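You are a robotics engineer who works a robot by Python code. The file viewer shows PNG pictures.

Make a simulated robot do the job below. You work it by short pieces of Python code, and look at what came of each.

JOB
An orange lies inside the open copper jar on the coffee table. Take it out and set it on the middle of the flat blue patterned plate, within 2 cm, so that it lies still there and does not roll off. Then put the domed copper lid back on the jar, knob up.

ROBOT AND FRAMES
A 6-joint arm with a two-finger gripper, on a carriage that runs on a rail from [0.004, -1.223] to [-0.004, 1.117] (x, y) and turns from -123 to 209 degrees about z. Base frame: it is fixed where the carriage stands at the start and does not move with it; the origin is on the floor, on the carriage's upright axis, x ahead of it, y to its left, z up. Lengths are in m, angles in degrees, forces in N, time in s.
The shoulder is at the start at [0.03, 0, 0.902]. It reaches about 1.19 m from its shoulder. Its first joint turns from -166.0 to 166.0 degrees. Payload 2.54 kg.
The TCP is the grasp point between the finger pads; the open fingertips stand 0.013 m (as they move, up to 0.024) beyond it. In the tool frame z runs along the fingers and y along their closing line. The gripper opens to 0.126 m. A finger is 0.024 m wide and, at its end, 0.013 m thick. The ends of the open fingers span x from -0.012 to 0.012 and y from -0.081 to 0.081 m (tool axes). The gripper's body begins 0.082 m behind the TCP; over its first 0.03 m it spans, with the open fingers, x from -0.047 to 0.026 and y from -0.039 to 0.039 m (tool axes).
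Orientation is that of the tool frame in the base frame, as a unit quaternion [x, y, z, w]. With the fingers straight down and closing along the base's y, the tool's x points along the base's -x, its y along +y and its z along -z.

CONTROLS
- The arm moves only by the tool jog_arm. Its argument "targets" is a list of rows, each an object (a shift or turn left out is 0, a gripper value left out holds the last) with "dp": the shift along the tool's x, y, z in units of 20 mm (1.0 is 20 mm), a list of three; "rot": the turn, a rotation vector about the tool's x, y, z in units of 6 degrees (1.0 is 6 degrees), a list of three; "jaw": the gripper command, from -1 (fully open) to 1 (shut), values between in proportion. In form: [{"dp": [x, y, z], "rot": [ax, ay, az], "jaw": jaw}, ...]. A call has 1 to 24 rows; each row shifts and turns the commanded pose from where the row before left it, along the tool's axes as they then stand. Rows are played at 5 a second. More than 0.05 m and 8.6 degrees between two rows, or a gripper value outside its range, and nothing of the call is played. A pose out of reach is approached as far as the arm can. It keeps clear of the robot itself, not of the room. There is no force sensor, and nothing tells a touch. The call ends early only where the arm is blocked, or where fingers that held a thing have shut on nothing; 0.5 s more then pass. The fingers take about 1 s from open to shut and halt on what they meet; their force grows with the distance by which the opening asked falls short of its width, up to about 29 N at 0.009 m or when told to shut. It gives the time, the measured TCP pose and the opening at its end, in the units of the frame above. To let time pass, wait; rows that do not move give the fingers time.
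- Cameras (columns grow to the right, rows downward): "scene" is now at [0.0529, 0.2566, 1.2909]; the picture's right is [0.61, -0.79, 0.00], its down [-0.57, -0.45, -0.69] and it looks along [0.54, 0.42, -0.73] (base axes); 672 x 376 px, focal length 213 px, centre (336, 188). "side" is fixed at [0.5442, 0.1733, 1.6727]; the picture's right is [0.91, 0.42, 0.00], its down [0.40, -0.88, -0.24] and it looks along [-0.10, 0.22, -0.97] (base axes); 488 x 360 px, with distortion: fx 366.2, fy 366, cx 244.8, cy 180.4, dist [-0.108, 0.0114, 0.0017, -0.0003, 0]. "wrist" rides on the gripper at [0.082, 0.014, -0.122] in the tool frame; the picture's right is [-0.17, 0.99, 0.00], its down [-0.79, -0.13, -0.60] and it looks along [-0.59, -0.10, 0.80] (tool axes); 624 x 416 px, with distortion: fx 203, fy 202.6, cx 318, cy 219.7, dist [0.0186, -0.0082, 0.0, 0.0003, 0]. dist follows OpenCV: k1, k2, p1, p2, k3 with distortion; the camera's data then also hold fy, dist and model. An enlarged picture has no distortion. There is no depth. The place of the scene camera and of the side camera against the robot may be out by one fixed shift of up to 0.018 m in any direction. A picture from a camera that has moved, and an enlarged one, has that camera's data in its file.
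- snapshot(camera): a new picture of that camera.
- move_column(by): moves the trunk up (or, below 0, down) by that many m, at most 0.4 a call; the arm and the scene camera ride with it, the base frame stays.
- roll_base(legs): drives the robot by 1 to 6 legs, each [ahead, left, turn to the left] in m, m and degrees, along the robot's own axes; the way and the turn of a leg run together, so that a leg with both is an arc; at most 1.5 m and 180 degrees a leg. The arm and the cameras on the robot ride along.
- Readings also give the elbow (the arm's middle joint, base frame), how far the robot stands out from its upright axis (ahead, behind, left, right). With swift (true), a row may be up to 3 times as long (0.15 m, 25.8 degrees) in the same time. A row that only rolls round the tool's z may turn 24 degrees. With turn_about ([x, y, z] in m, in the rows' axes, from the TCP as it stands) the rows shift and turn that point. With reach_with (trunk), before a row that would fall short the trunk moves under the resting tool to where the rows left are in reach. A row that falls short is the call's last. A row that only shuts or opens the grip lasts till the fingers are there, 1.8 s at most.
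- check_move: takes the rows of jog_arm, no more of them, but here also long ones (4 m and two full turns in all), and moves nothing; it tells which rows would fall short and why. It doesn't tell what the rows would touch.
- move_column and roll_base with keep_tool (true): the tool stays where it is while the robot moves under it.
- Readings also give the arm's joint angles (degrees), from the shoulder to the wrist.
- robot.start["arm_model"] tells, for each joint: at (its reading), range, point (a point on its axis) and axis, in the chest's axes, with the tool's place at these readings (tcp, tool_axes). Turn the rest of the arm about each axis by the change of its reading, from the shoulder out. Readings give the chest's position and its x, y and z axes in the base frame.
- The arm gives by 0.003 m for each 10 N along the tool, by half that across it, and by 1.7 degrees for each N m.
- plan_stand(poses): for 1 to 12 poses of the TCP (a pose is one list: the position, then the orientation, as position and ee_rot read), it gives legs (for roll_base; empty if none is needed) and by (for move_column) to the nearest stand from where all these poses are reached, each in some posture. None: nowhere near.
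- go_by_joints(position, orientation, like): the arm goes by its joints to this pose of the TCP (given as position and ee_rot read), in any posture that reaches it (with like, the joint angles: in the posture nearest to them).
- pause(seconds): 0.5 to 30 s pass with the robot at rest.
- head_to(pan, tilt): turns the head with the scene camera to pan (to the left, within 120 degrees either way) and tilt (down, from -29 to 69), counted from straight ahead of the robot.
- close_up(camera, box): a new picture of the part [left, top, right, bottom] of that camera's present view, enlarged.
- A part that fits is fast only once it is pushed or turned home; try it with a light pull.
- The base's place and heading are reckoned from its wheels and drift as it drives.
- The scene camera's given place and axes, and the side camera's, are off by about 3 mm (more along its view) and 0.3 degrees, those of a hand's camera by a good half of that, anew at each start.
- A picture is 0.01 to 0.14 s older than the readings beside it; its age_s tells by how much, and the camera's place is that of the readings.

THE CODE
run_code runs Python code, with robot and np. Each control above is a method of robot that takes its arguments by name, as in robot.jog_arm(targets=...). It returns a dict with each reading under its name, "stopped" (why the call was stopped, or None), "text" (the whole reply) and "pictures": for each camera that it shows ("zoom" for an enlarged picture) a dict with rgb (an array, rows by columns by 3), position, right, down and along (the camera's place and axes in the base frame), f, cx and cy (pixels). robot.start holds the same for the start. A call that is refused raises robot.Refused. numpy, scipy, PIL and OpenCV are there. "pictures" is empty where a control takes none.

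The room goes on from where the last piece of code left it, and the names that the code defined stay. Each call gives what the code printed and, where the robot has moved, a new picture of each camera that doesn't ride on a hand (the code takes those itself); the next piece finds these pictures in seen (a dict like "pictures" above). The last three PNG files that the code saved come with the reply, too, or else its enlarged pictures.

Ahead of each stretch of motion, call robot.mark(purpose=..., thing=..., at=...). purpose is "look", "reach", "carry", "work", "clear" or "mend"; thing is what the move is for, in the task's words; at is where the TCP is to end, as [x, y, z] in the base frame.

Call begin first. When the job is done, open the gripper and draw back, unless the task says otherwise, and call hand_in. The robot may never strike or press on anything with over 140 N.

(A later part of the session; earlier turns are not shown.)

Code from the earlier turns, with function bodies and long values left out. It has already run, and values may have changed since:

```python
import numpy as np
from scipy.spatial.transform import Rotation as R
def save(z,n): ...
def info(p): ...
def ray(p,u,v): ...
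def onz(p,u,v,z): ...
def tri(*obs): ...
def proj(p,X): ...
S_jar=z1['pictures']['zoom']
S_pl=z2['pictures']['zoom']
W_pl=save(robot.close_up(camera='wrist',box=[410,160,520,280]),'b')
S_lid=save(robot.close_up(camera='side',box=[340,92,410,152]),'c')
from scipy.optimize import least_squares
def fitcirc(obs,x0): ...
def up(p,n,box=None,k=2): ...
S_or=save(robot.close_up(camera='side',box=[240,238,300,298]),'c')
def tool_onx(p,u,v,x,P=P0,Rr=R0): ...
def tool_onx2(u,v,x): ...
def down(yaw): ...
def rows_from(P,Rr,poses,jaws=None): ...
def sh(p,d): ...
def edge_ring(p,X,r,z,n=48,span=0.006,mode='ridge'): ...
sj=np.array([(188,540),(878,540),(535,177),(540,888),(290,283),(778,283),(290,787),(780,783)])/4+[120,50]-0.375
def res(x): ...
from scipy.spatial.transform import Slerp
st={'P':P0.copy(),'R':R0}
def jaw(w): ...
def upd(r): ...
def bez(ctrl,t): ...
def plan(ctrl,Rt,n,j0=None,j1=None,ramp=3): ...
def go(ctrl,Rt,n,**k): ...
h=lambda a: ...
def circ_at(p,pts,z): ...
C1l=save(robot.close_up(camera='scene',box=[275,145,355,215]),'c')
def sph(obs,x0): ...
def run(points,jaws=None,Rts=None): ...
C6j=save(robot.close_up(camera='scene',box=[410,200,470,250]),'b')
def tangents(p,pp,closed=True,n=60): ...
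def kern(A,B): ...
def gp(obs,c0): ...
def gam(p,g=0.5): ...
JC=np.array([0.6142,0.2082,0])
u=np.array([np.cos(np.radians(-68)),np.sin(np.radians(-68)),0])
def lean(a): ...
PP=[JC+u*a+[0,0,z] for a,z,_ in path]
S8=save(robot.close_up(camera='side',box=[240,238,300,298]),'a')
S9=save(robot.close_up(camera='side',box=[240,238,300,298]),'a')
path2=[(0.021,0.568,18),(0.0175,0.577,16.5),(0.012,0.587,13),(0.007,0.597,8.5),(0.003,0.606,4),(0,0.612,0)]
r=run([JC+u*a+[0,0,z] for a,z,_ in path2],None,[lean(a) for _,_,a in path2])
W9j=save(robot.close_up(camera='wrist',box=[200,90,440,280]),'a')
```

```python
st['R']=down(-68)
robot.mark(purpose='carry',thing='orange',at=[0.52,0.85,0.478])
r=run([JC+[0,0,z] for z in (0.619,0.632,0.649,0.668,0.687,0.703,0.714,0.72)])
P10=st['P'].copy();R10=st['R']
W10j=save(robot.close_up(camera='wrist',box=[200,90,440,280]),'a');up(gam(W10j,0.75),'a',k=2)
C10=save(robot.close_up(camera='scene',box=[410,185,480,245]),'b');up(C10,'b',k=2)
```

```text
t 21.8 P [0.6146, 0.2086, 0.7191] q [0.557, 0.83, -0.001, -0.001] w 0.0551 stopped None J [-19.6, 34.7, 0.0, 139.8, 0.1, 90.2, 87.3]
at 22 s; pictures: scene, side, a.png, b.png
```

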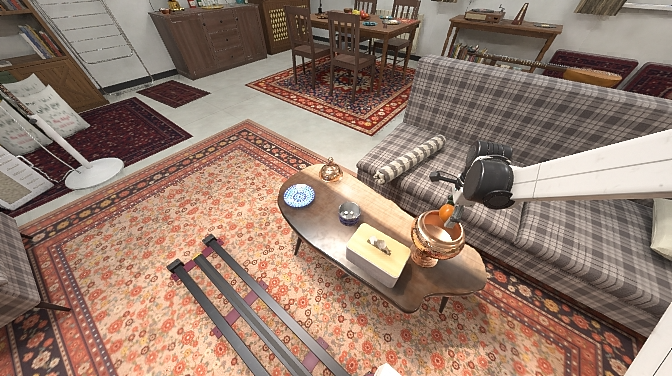

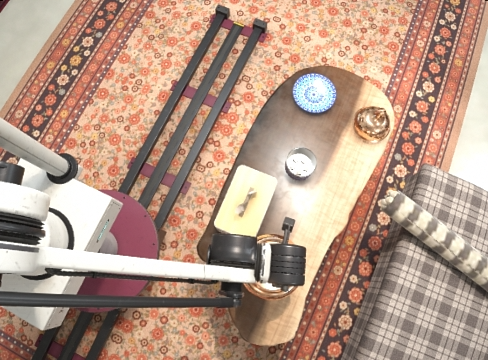

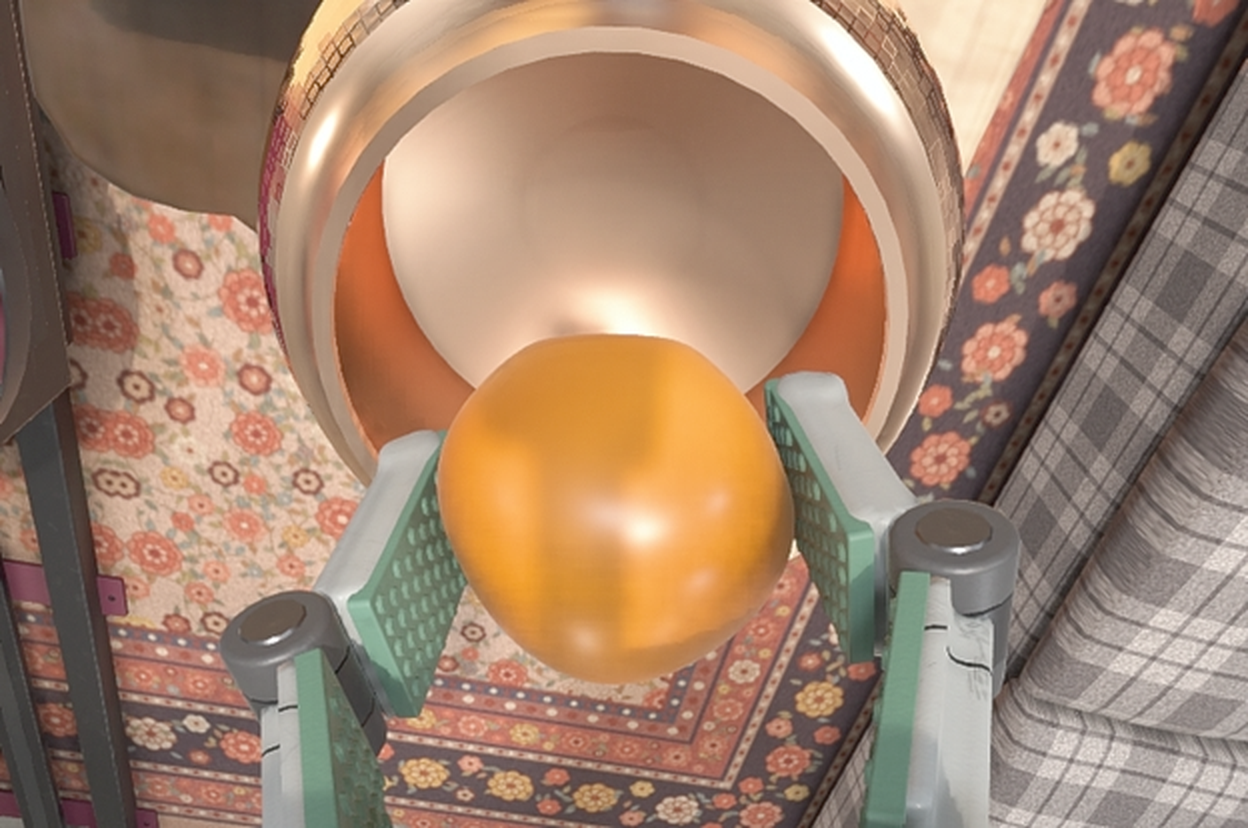

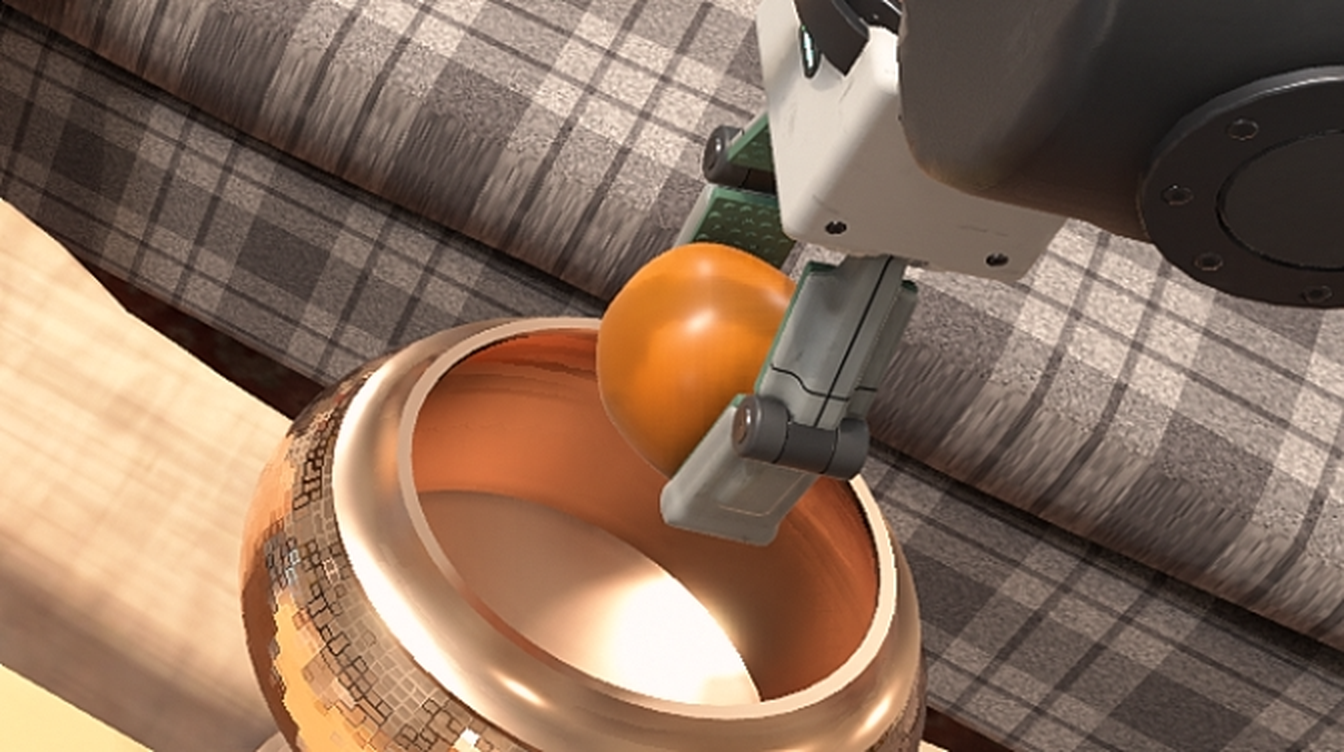

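```python
c6o=h([(419,310),(615,155),(1016,475),(815,637)])
def res(x):
    ds,dc,pl,kn_=x[:3],x[3:6],x[6:9],x[9:12];r=[]
    def add(p,uv,X,w=1):
        o,d=ray(p,*uv);r.extend(w*np.cross(X-o,d))
    add(sh(S_pl,ds),(147,130),pl);add(W_pl,(315,120),pl);add(sh(C1l,dc),h((506,558)),pl)
    add(sh(S_lid,ds),(280,123),kn_);add(W_pl,(296,358),kn_);add(sh(C1l,dc),h((840,160)),kn_)
    for p,pp in ((sh(S_jar,ds),sj),(sh(C6j,dc),c6o)):
        for uv in pp:
            q=onz(p,*uv,0.652);r.append(np.hypot(q[0]-0.6141,q[1]-0.2085)-0.0663)
    r.extend(0.1*x[:6]);return r
o=least_squares(res,[0]*6+[0.52,0.85,0.43,0.75,0.83,0.54]);print(o.x.round(4),np.abs(o.fun).max())
Ds,Dc,PL,KN=o.x[:3],o.x[3:6],o.x[6:9],o.x[9:12]
print('plate rim',fitcirc([(sh(S_pl,Ds),[(73,125),(225,125),(148,56),(150,194)]),(W_pl,[(412,90),(238,150),(355,53),(295,192)]),(sh(C1l,Dc),h([(336,555),(668,535),(515,421),(490,671)]))],[0.5,0.7,0.45,0.07]))
print('lid rim',fitcirc([(sh(S_lid,Ds),[(104,200),(222,302),(135,272),(135,116),(300,266)]),(sh(C1l,Dc),h([(714,315),(974,315),(845,408),(750,380),(938,380)]))],[0.75,0.83,0.43,0.07]))
wo10=h([(439,480),(455,420),(490,375),(540,343),(610,334),(680,342),(730,385),(770,440),(793,505),(785,565),(750,620),(690,663),(615,684),(555,668),(500,620),(457,550)])
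co10=h([(597,360),(605,308),(635,272),(670,249),(705,242),(750,254),(790,280),(608,400),(635,442),(668,474)])
x,e=sph([(W10j,wo10),(sh(C10,Dc),co10)],[*P10,0.033]);print(x,e,R10.inv().apply(x[:3]-P10))
for by in (0.36,0.40):
  for yaw in (-68,-30,0):
    rr=robot.check_move(targets=rows_from(st['P'],st['R'],[(PL+[0,-by,0.15],down(yaw)),(PL+[0,-by,0.02],down(yaw)),(PL+[0,-by,0.15],down(yaw)),(KN+[0.01,-by,0.1],down(yaw)),(KN+[0.01,-by,-0.02],down(yaw)),(JC+[0,-by,0.82],down(yaw))]))
    print(by,yaw,rr['text'])
```

```text
[ 6.000e-03 -8.400e-03 -5.200e-03  8.000e-04 -8.300e-03 -6.600e-03
  5.186e-01  8.545e-01  4.313e-01  7.560e-01  8.318e-01  5.407e-01] 0.0015162286381243395
plate rim (array([0.51827104, 0.85372953, 0.44612887, 0.08061058]), np.float64(0.0021325816563621675))
lid rim (array([0.7514406 , 0.82614329, 0.44058342, 0.06983998]), np.float64(0.0023655406638808385))
[0.6144 0.2117 0.7148 0.0293] 0.0033 [0.00294221 0.00100167 0.00429884]
0.36 -68 every row is in reach
0.36 -30 every row is in reach
0.36 0 every row is in reach
0.4 -68 every row is in reach
0.4 -30 every row is in reach
0.4 0 every row is in reach
at 22 s; pictures: scene, side
```

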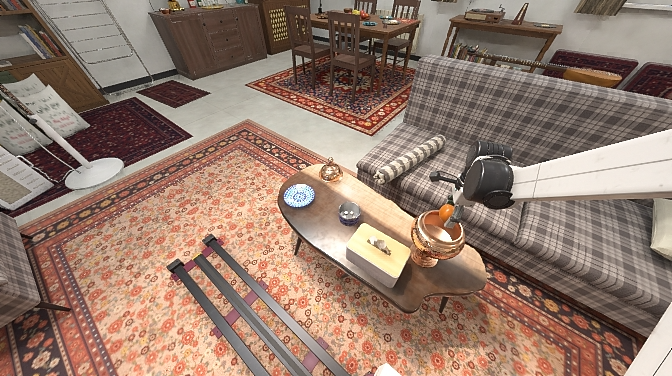

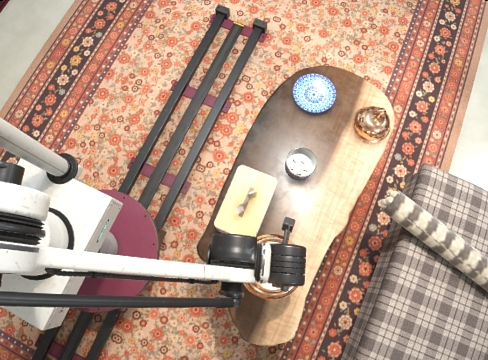

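```python
robot.mark(purpose='carry',thing='orange',at=[0.519,0.854,0.47])
r=robot.roll_base(legs=[[-0.001,0.39,0]]);upd(r);print(r['robot x, y, heading'],r['chest axes'])
if r['grip_width']>0.05 and not r['stopped']:
    W11=robot.snapshot(camera='wrist')['pictures']['wrist']
    C11=robot.snapshot(camera='scene')['pictures']['scene'];save(C11,'c')
    def zoom_at(cam,p,X,half):
        uu,vv=proj(p,X)[0];H,Wd=p['rgb'].shape[:2]
        return robot.close_up(camera=cam,box=[float(max(0,uu-half)),float(max(0,vv-half)),float(min(Wd,uu+half)),float(min(H,vv+half))])['pictures']['zoom']
    C11p=zoom_at('scene',C11,(PL+KN)/2,42);C11j=zoom_at('scene',C11,[0.614,0.208,0.63],50)
    r=go([[0.535,0.82,0.68],[0.52,0.854,0.555]],down(-20),13)
    P12=st['P'].copy();R12=st['R']
    W12=save(robot.snapshot(camera='wrist'),'b')
    W12p=save(robot.close_up(camera='wrist',box=[200,70,440,260]),'a');up(W12p,'a',k=2)
```

```text
t 24.3 P [0.6124, 0.6008, 0.7188] q [0.555, 0.832, -0.001, -0.001] w 0.0551 stopped None J [-19.6, 34.7, 0.0, 139.8, 0.1, 90.2, 87.3]
[-0.0017, 0.3866, 0.2] [[1.0, 0.0067, -0.0001], [-0.0067, 1.0, 0.0], [0.0001, 0.0, 1.0]]
t 27.4 P [0.5185, 0.8522, 0.5548] q [0.174, 0.985, 0.001, -0.003] w 0.0551 stopped None J [-43.0, 56.3, 0.0, 150.5, 0.2, 90.2, 63.5]
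at 27 s; pictures: scene, side, c.png, b.png, a.png
```

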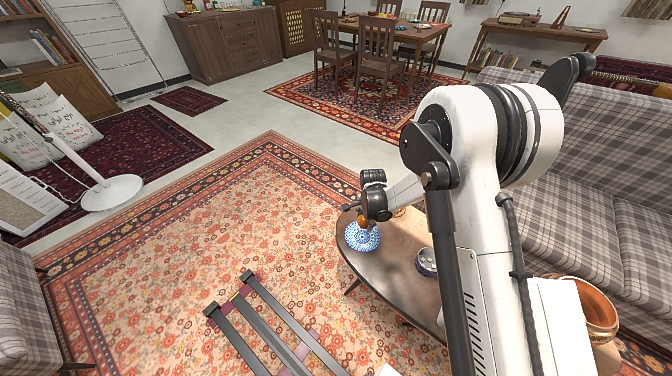

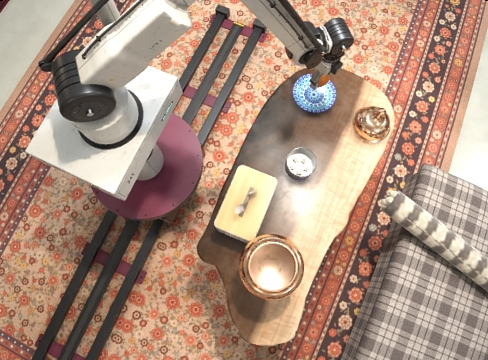

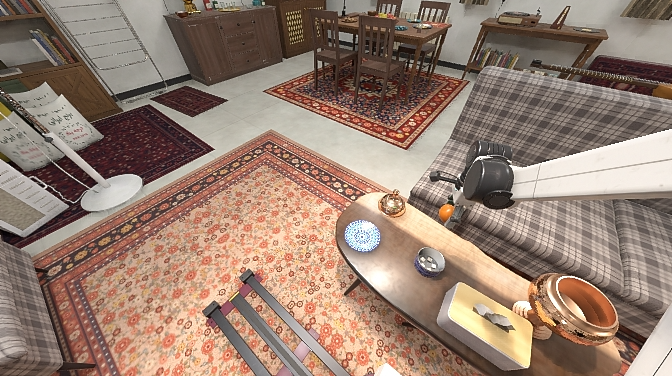

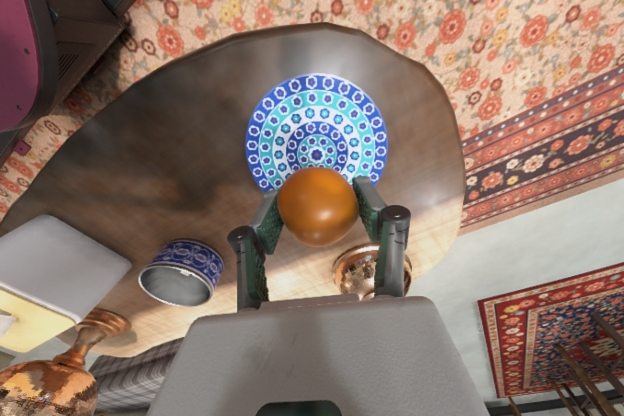

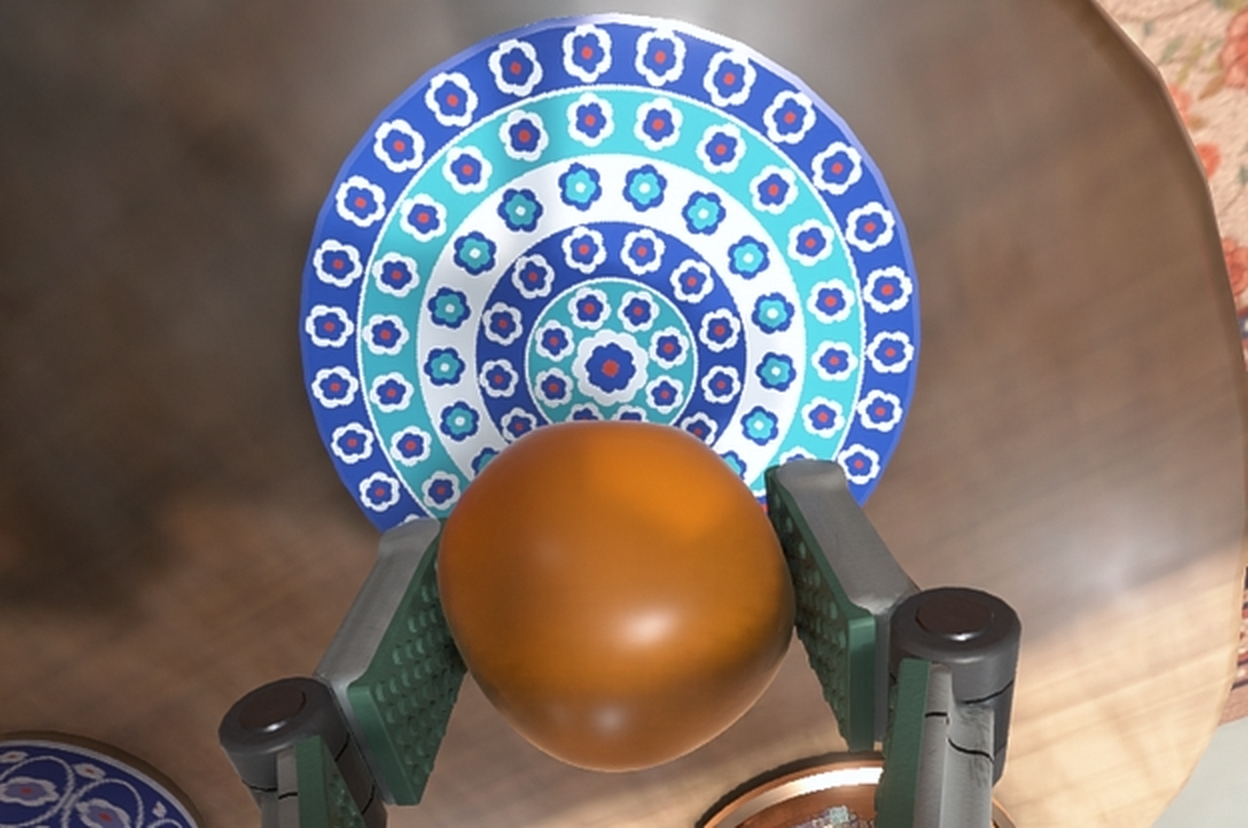

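```python
for z in (0.425,0.431,0.437): print(z,onz(W12p,*h((610,369)),z).round(4))
pr=h([(301,330),(919,320),(615,13),(388,105),(835,105),(358,500),(870,495)])
for z in (0.440,0.446,0.452): print(z,circ_at(W12p,pr,z))
C12=zoom_at('scene',seen['scene'],[0.519,0.853,0.49],30);up(C12,'a',k=2)
S12=zoom_at('side',seen['side'],[0.519,0.853,0.49],32);up(S12,'b',k=2)
up(C11p,'c',k=2)
```

```text
0.425 [0.5212 0.849  0.425 ]
0.431 [0.5194 0.8501 0.431 ]
0.437 [0.5177 0.8512 0.437 ]
0.44 (array([0.5208, 0.8497, 0.0827]), np.float64(0.0005))
0.446 (array([0.5189, 0.8508, 0.0806]), np.float64(0.0004))
0.452 (array([0.5171, 0.8519, 0.0786]), np.float64(0.0004))
at 27 s; pictures: a.png, b.png, c.png
```

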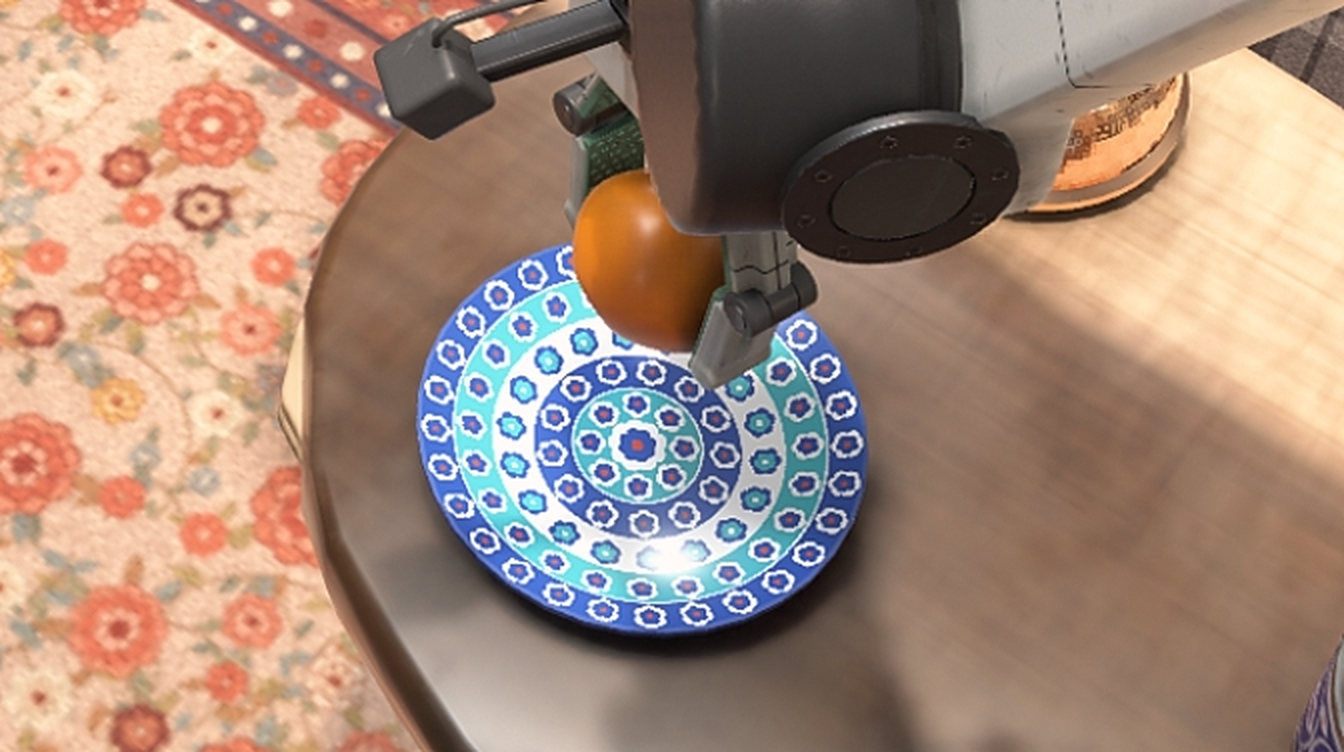

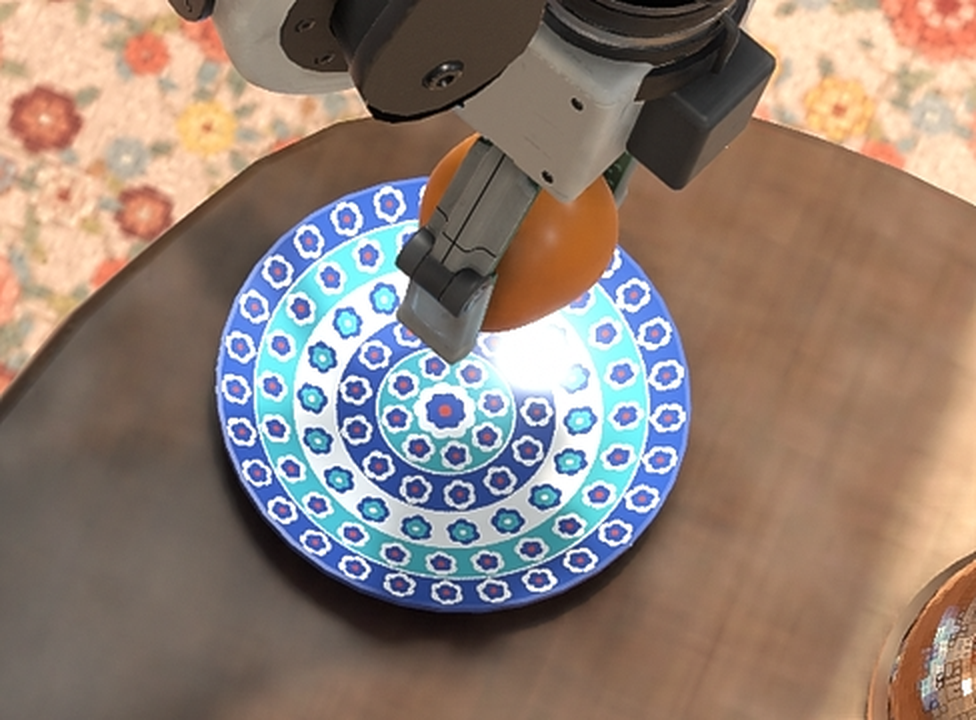

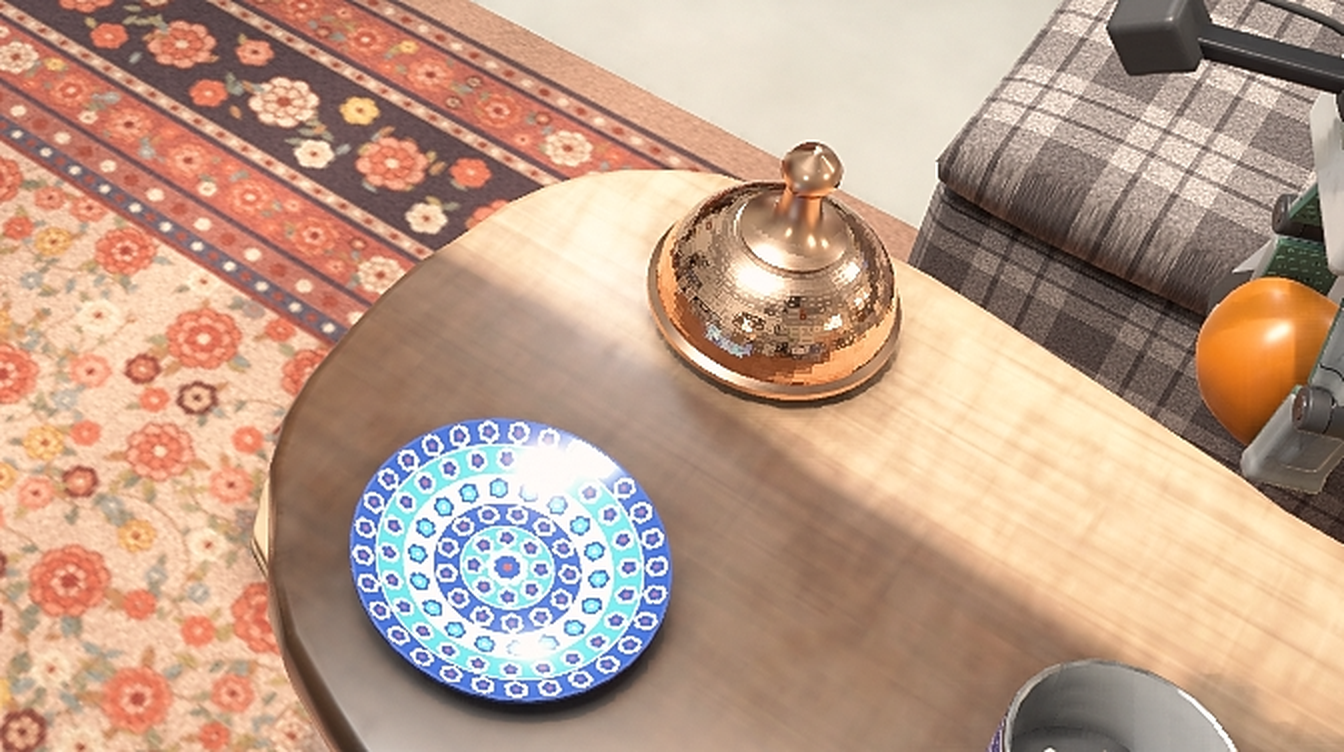

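```python
print('plate',tri((W12p,*h((610,369))),(sh(C12,Dc),*h((637,443)))),onz(sh(C12,Dc),*h((637,443)),0.432),onz(sh(S12,Ds),*h((446,410)),0.432))
PL2=np.array([0.519,0.8503,0.432])
Dc2=Dc+PL2-onz(sh(C12,Dc),*h((637,443)),0.432);Ds2=Ds+PL2-onz(sh(S12,Ds),*h((446,410)),0.432)
wo12=h([(439,567),(455,507),(490,462),(540,430),(610,421),(680,429),(730,472),(770,527),(795,595),(785,652),(750,707),(690,750),(615,771),(555,755),(500,707),(457,637)])
co12=h([(645,170),(615,175),(590,194),(575,225),(574,262),(587,300),(615,331),(650,347),(688,352)])
so12=h([(603,176),(616,205),(618,240),(606,270),(578,298),(540,318),(510,328),(484,331)]);so12b=h([(419,222),(425,190),(442,160),(472,135)])
x,e=sph([(W12p,wo12),(sh(C12,Dc2),co12),(sh(S12,Ds2),np.vstack([so12,so12b]))],[*P12,0.033]);print(x,e,R12.inv().apply(x[:3]-P12))
pt12=gp(tangents(W12p,wo12)+tangents(sh(C12,Dc2),co12,False,30)+tangents(sh(S12,Ds2),so12,False,25)+tangents(sh(S12,Ds2),so12b,False,10),x[:3])
print(pt12([0,0,-1])-P12,pt12([0,0,1])-P12)
Rset=R.from_euler('z',48,degrees=True)*lean(18)
dn=R12.apply(Rset.inv().apply([0,0,-1]));print(Rset.apply(R12.inv().apply(pt12(dn)-P12)),Rset.apply(R12.inv().apply(x[:3]-P12)))
print(robot.check_move(targets=rows_from(st['P'],st['R'],[(PL2+[0,0,0.03],Rset)]))['text'])
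```

```text
plate (array([0.51700784, 0.85154992, 0.43625565]), [np.float64(0.000968799875732417), np.float64(0.0009687998757324785)]) [0.51838379 0.8530241  0.432     ] [0.5184728  0.85370485 0.432     ]
[0.5188 0.8523 0.5492 0.03  ] 0.0024 [-0.00028261  0.00019155  0.00559852]
[-0.00079734 -0.00164424 -0.03594188] [-0.00144468 -0.00080188  0.02361645]
[ 0.00267941 -0.00288714 -0.03540213] [ 0.00194378 -0.00050364 -0.00523718]
every row is in reach
at 27 s; pictures: scene, side
```

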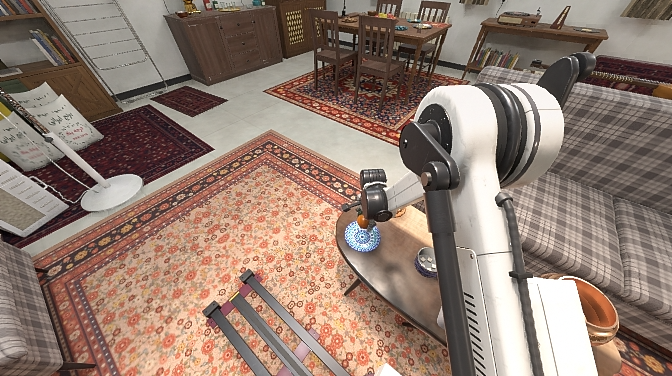

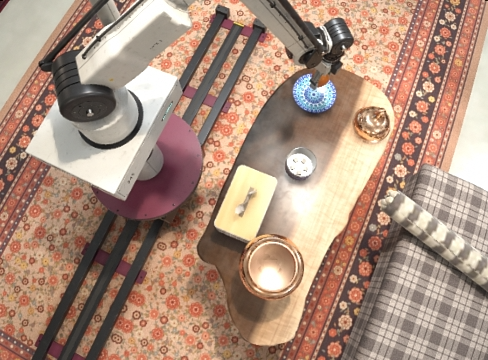

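```python
T=np.array([0.517,0.851,0.469])
robot.mark(purpose='carry',thing='orange',at=T.tolist())
f=np.array([0.1,0.28,0.5,0.7,0.84,0.93,0.975,1.0]);sl=Slerp([0,1],R.concatenate([st['R'],Rset]))
r=run([st['P']+(T-st['P'])*a for a in f],None,[sl(min(1,a/0.84)) for a in f])
P13=st['P'].copy();R13=st['R']
W13p=save(robot.close_up(camera='wrist',box=[180,90,460,300]),'a');up(W13p,'a',k=2)
S13=zoom_at('side',seen['side'],[0.519,0.853,0.49],32);up(S13,'b',k=2)
```

```text
t 29.4 P [0.5171, 0.8514, 0.471] q [0.171, 0.973, -0.028, 0.154] w 0.0551 stopped None J [-49.0, 66.0, 0.0, 160.8, -17.1, 83.8, 70.4]
at 29 s; pictures: scene, side, a.png, b.png
```

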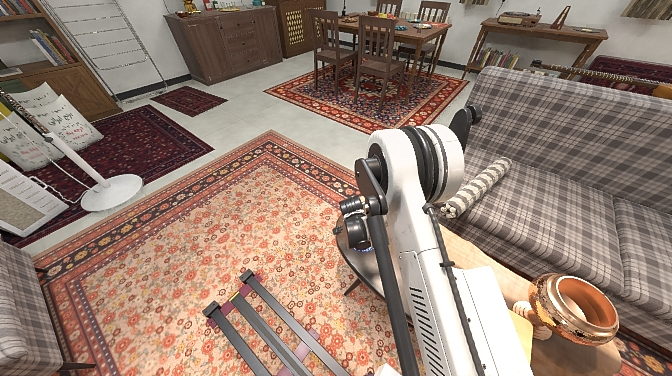

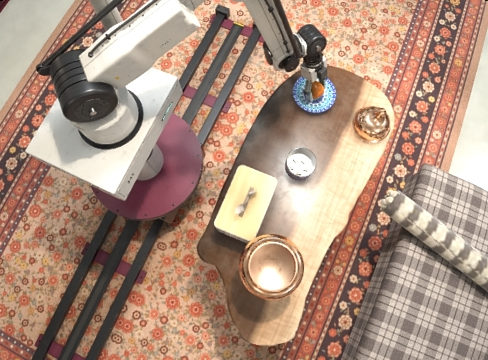

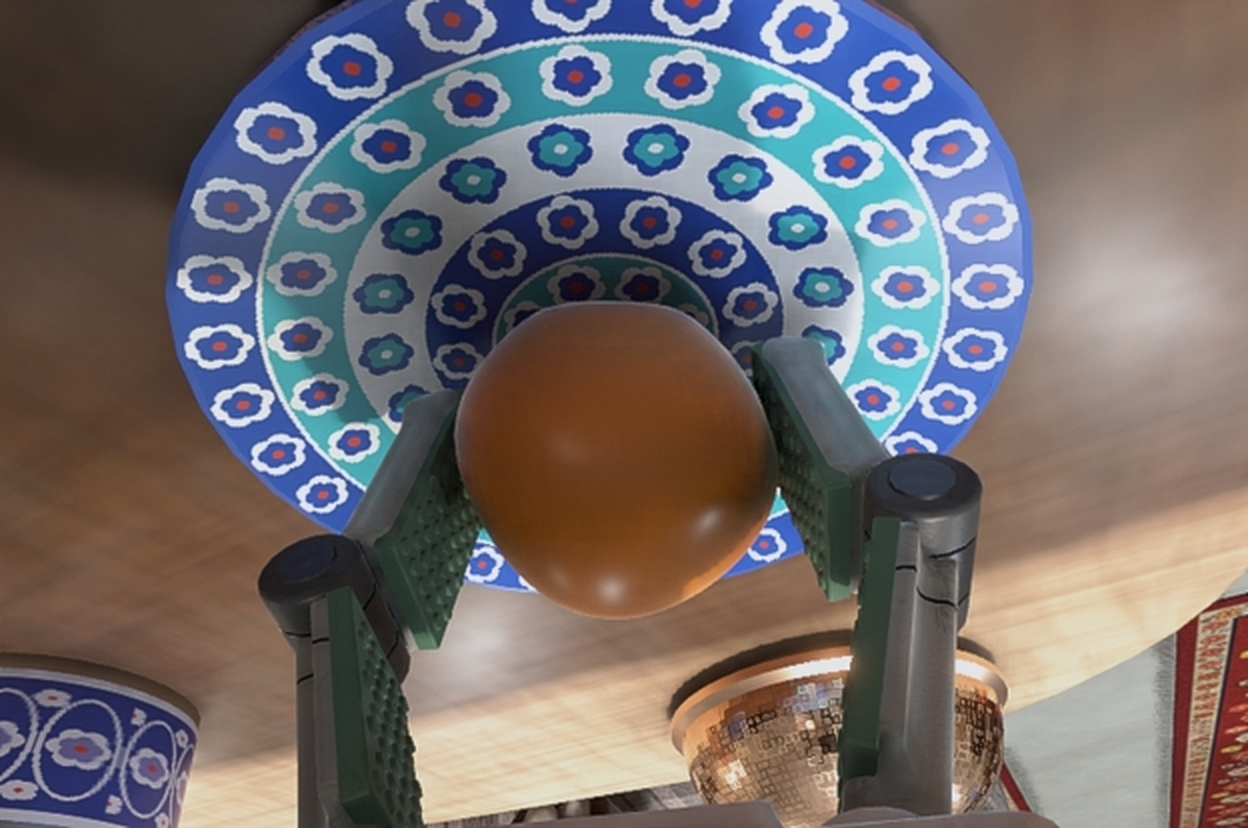

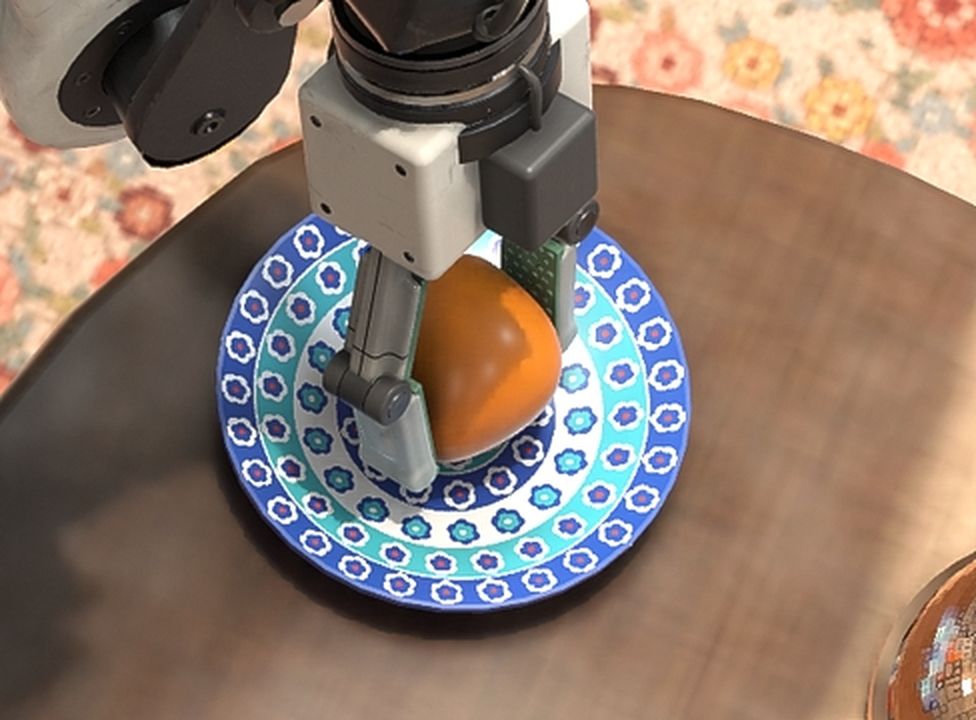

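```python
for a,b in [((591,309),(577,287)),((637,311),(642,287)),((584,249),(568,223)),((643,251),(650,223)),((533,277),(497,255)),((692,281),(717,254)),((580,187),(560,149)),((590,120),(576,77)),((329,327),(215,280)),((888,289),(988,287))]:
    x,e=tri((W12p,*h(a)),(W13p,*h(b)));print(x.round(4),round(e[0],4),np.hypot(*(x-PL2)[:2]).round(3))
wo13=h([(456,440),(470,385),(500,342),(545,309),(610,300),(675,308),(720,345),(755,398),(778,460),(770,512),(738,562),(685,600),(615,619),(560,605),(512,562),(473,500)])
so13=h([(462,254),(490,262),(525,290),(550,325),(562,362),(555,398),(525,428),(485,450),(445,460)])
print(sph([(W13p,wo13),(sh(S13,Ds2),so13)],[*P13,0.03]))
```

```text
[0.5012 0.8537 0.4361] 0.001 0.018
[0.5079 0.8641 0.4357] 0.0007 0.018
[0.4875 0.86   0.4373] 0.0008 0.033
[0.4955 0.8725 0.4366] 0.001 0.032
[0.4868 0.8451 0.4369] 0.0008 0.033
[0.5083 0.88   0.4359] 0.0009 0.032
[0.4749 0.8664 0.4378] 0.0008 0.047
[0.4636 0.8761 0.4443] 0.0008 0.061
[0.4716 0.7842 0.4209] 0.0013 0.081
[0.5312 0.9218 0.4479] 0.001 0.073
(array([0.5188, 0.8506, 0.4655, 0.0302]), np.float64(0.0047))
at 29 s; pictures: none, as the robot has not moved
```

```python
robot.mark(purpose='clear',thing='orange',at=[0.517,0.851,0.471])
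p=st['P']+[0,0,0.0005]
r=run([p,p+[0,0,0.0005],p+[0,0,0.001],p+[0,0,0.0015]],[jaw(0.055),jaw(0.062),jaw(0.069),jaw(0.078)])
W14p=save(robot.close_up(camera='wrist',box=[180,90,460,300]),'a');up(W14p,'a',k=2)
S14=zoom_at('side',seen['side'],[0.519,0.853,0.49],32);up(S14,'b',k=2)
Sl2=zoom_at('side',seen['side'],[0.75,0.835,0.48],26);up(Sl2,'c',k=3)
```

```text
t 30.7 P [0.517, 0.8511, 0.4722] q [0.171, 0.973, -0.029, 0.154] w 0.0769 stopped None J [-49.0, 65.7, 0.0, 160.7, -17.1, 83.8, 70.4]
at 31 s; pictures: scene, side, a.png, b.png, c.png
```

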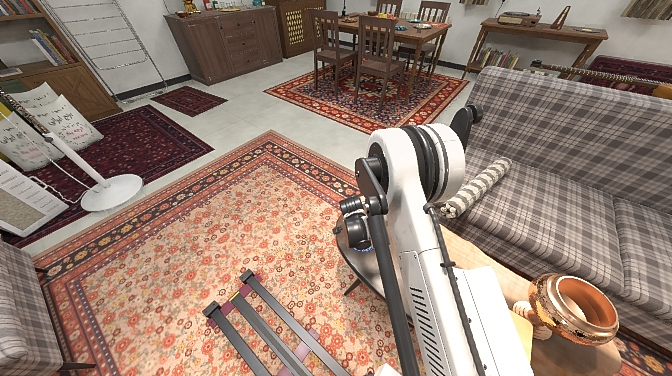

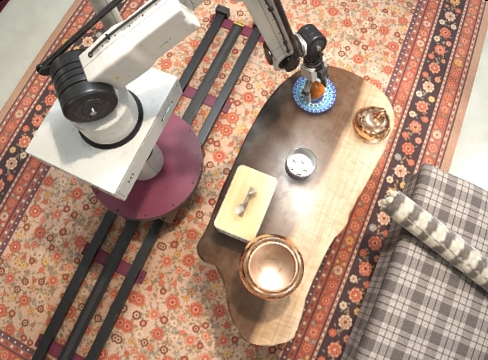

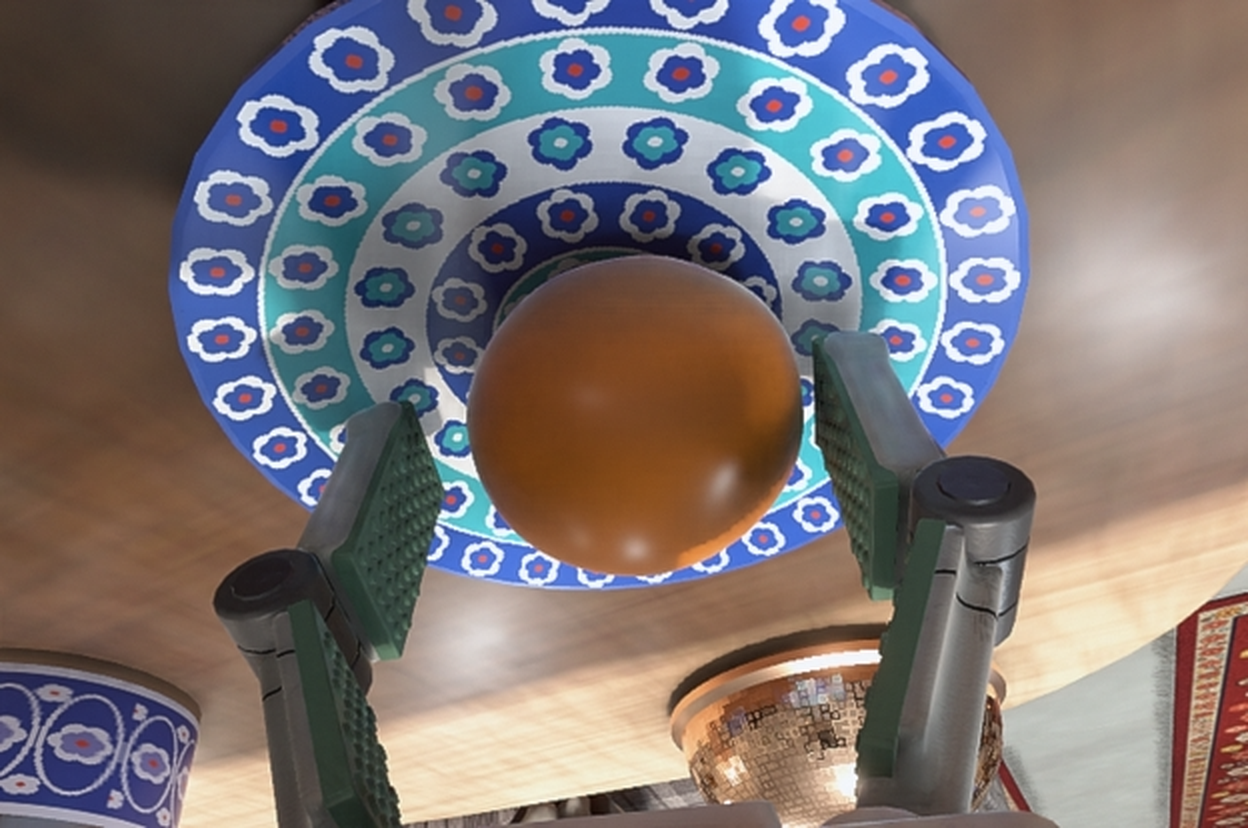

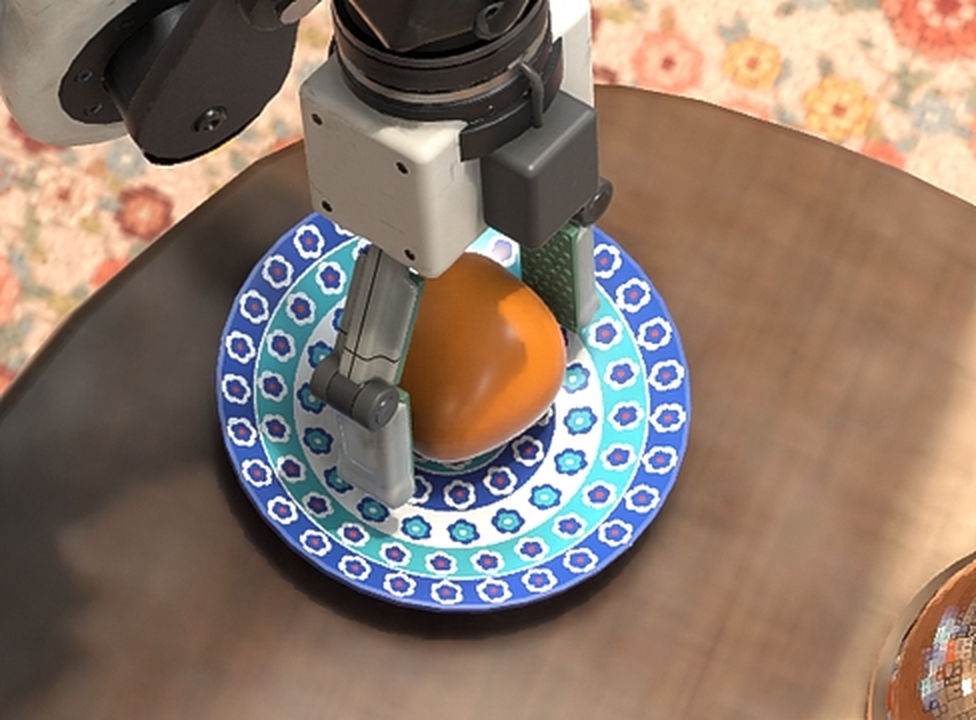

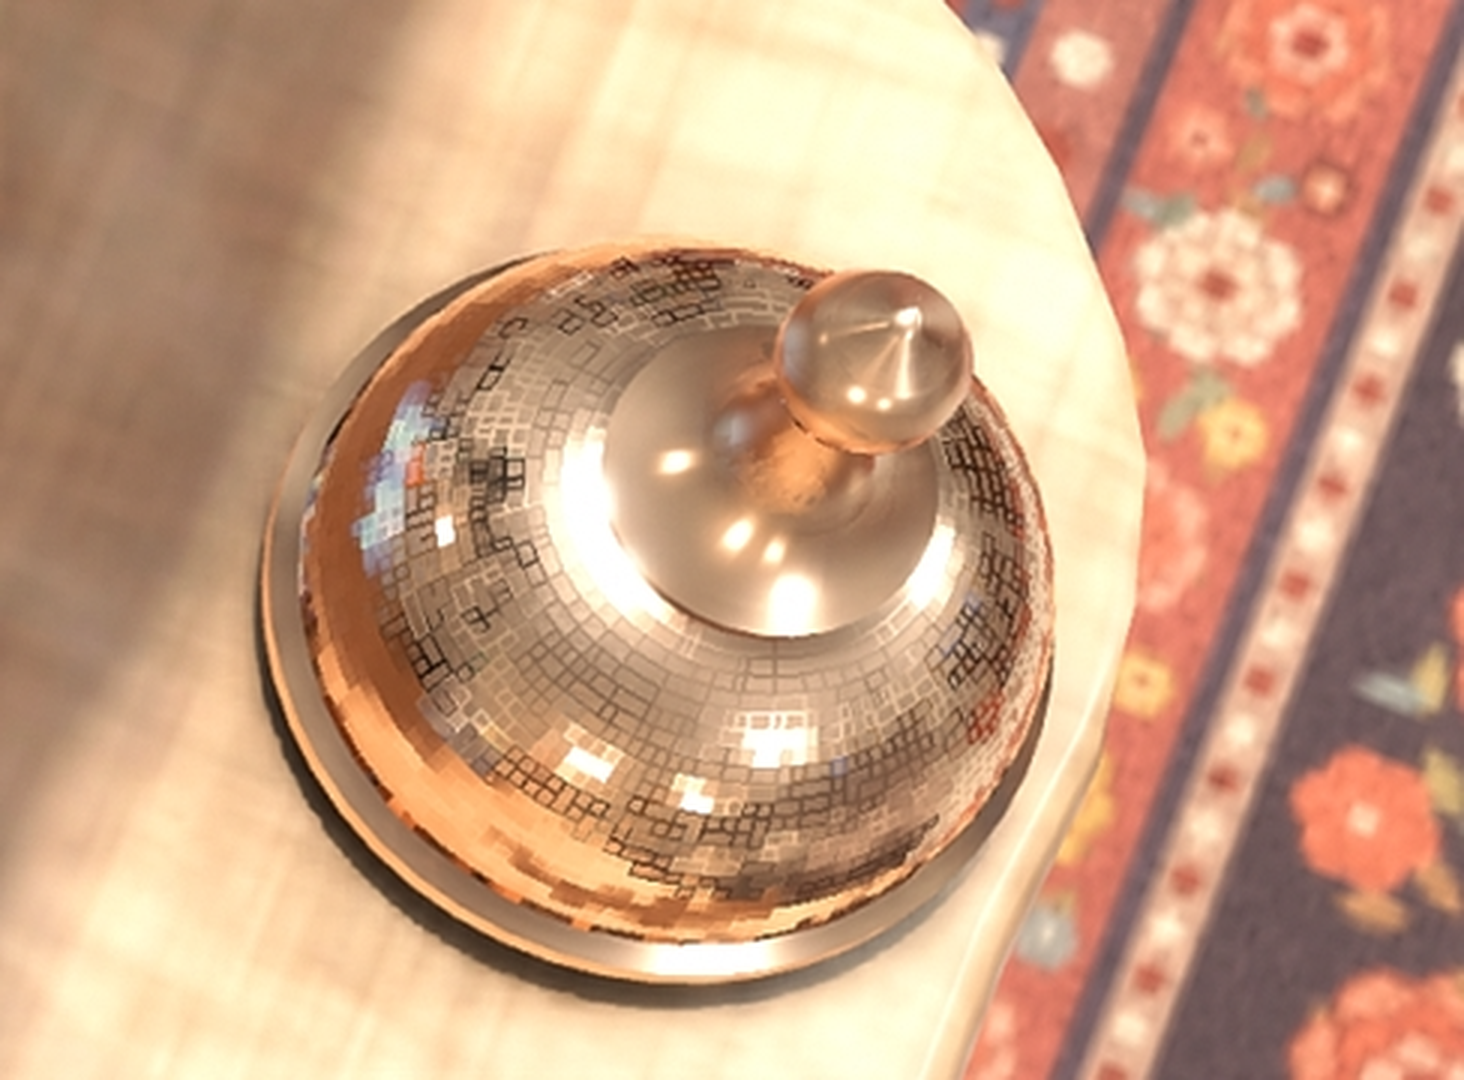

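```python
robot.mark(purpose='reach',thing='domed copper lid',at=[0.755,0.829,0.543])
pts_=[(0.5165,0.8513,0.480),(0.515,0.852,0.497),(0.515,0.852,0.521),(0.520,0.851,0.550),(0.538,0.850,0.580),(0.570,0.847,0.603),(0.610,0.843,0.618),(0.652,0.839,0.625),(0.692,0.835,0.626),(0.724,0.832,0.622),(0.745,0.830,0.614),(0.753,0.829,0.605)]
fr=[0,0,0.05,0.17,0.33,0.5,0.66,0.8,0.92,1,1,1];sl=Slerp([0,1],R.concatenate([st['R'],down(-20)]))
r=run(pts_,[jaw(0.087),None,None,None,None,jaw(0.08),jaw(0.07),jaw(0.06),jaw(0.055),None,None,None],[sl(a) for a in fr])
P15=st['P'].copy();R15=st['R']
W15=save(robot.snapshot(camera='wrist'),'c')
W15l=save(robot.close_up(camera='wrist',box=[220,80,420,230]),'a');up(W15l,'a',k=2)
S15=zoom_at('side',seen['side'],[0.519,0.853,0.49],32);up(S15,'b',k=2)
```

```text
t 33.6 P [0.7528, 0.8315, 0.6063] q [0.175, 0.985, -0.002, 0.003] w 0.0536 stopped None J [-31.2, 66.6, 0.0, 125.1, -0.3, 89.8, 51.7]
at 34 s; pictures: scene, side, c.png, a.png, b.png
```

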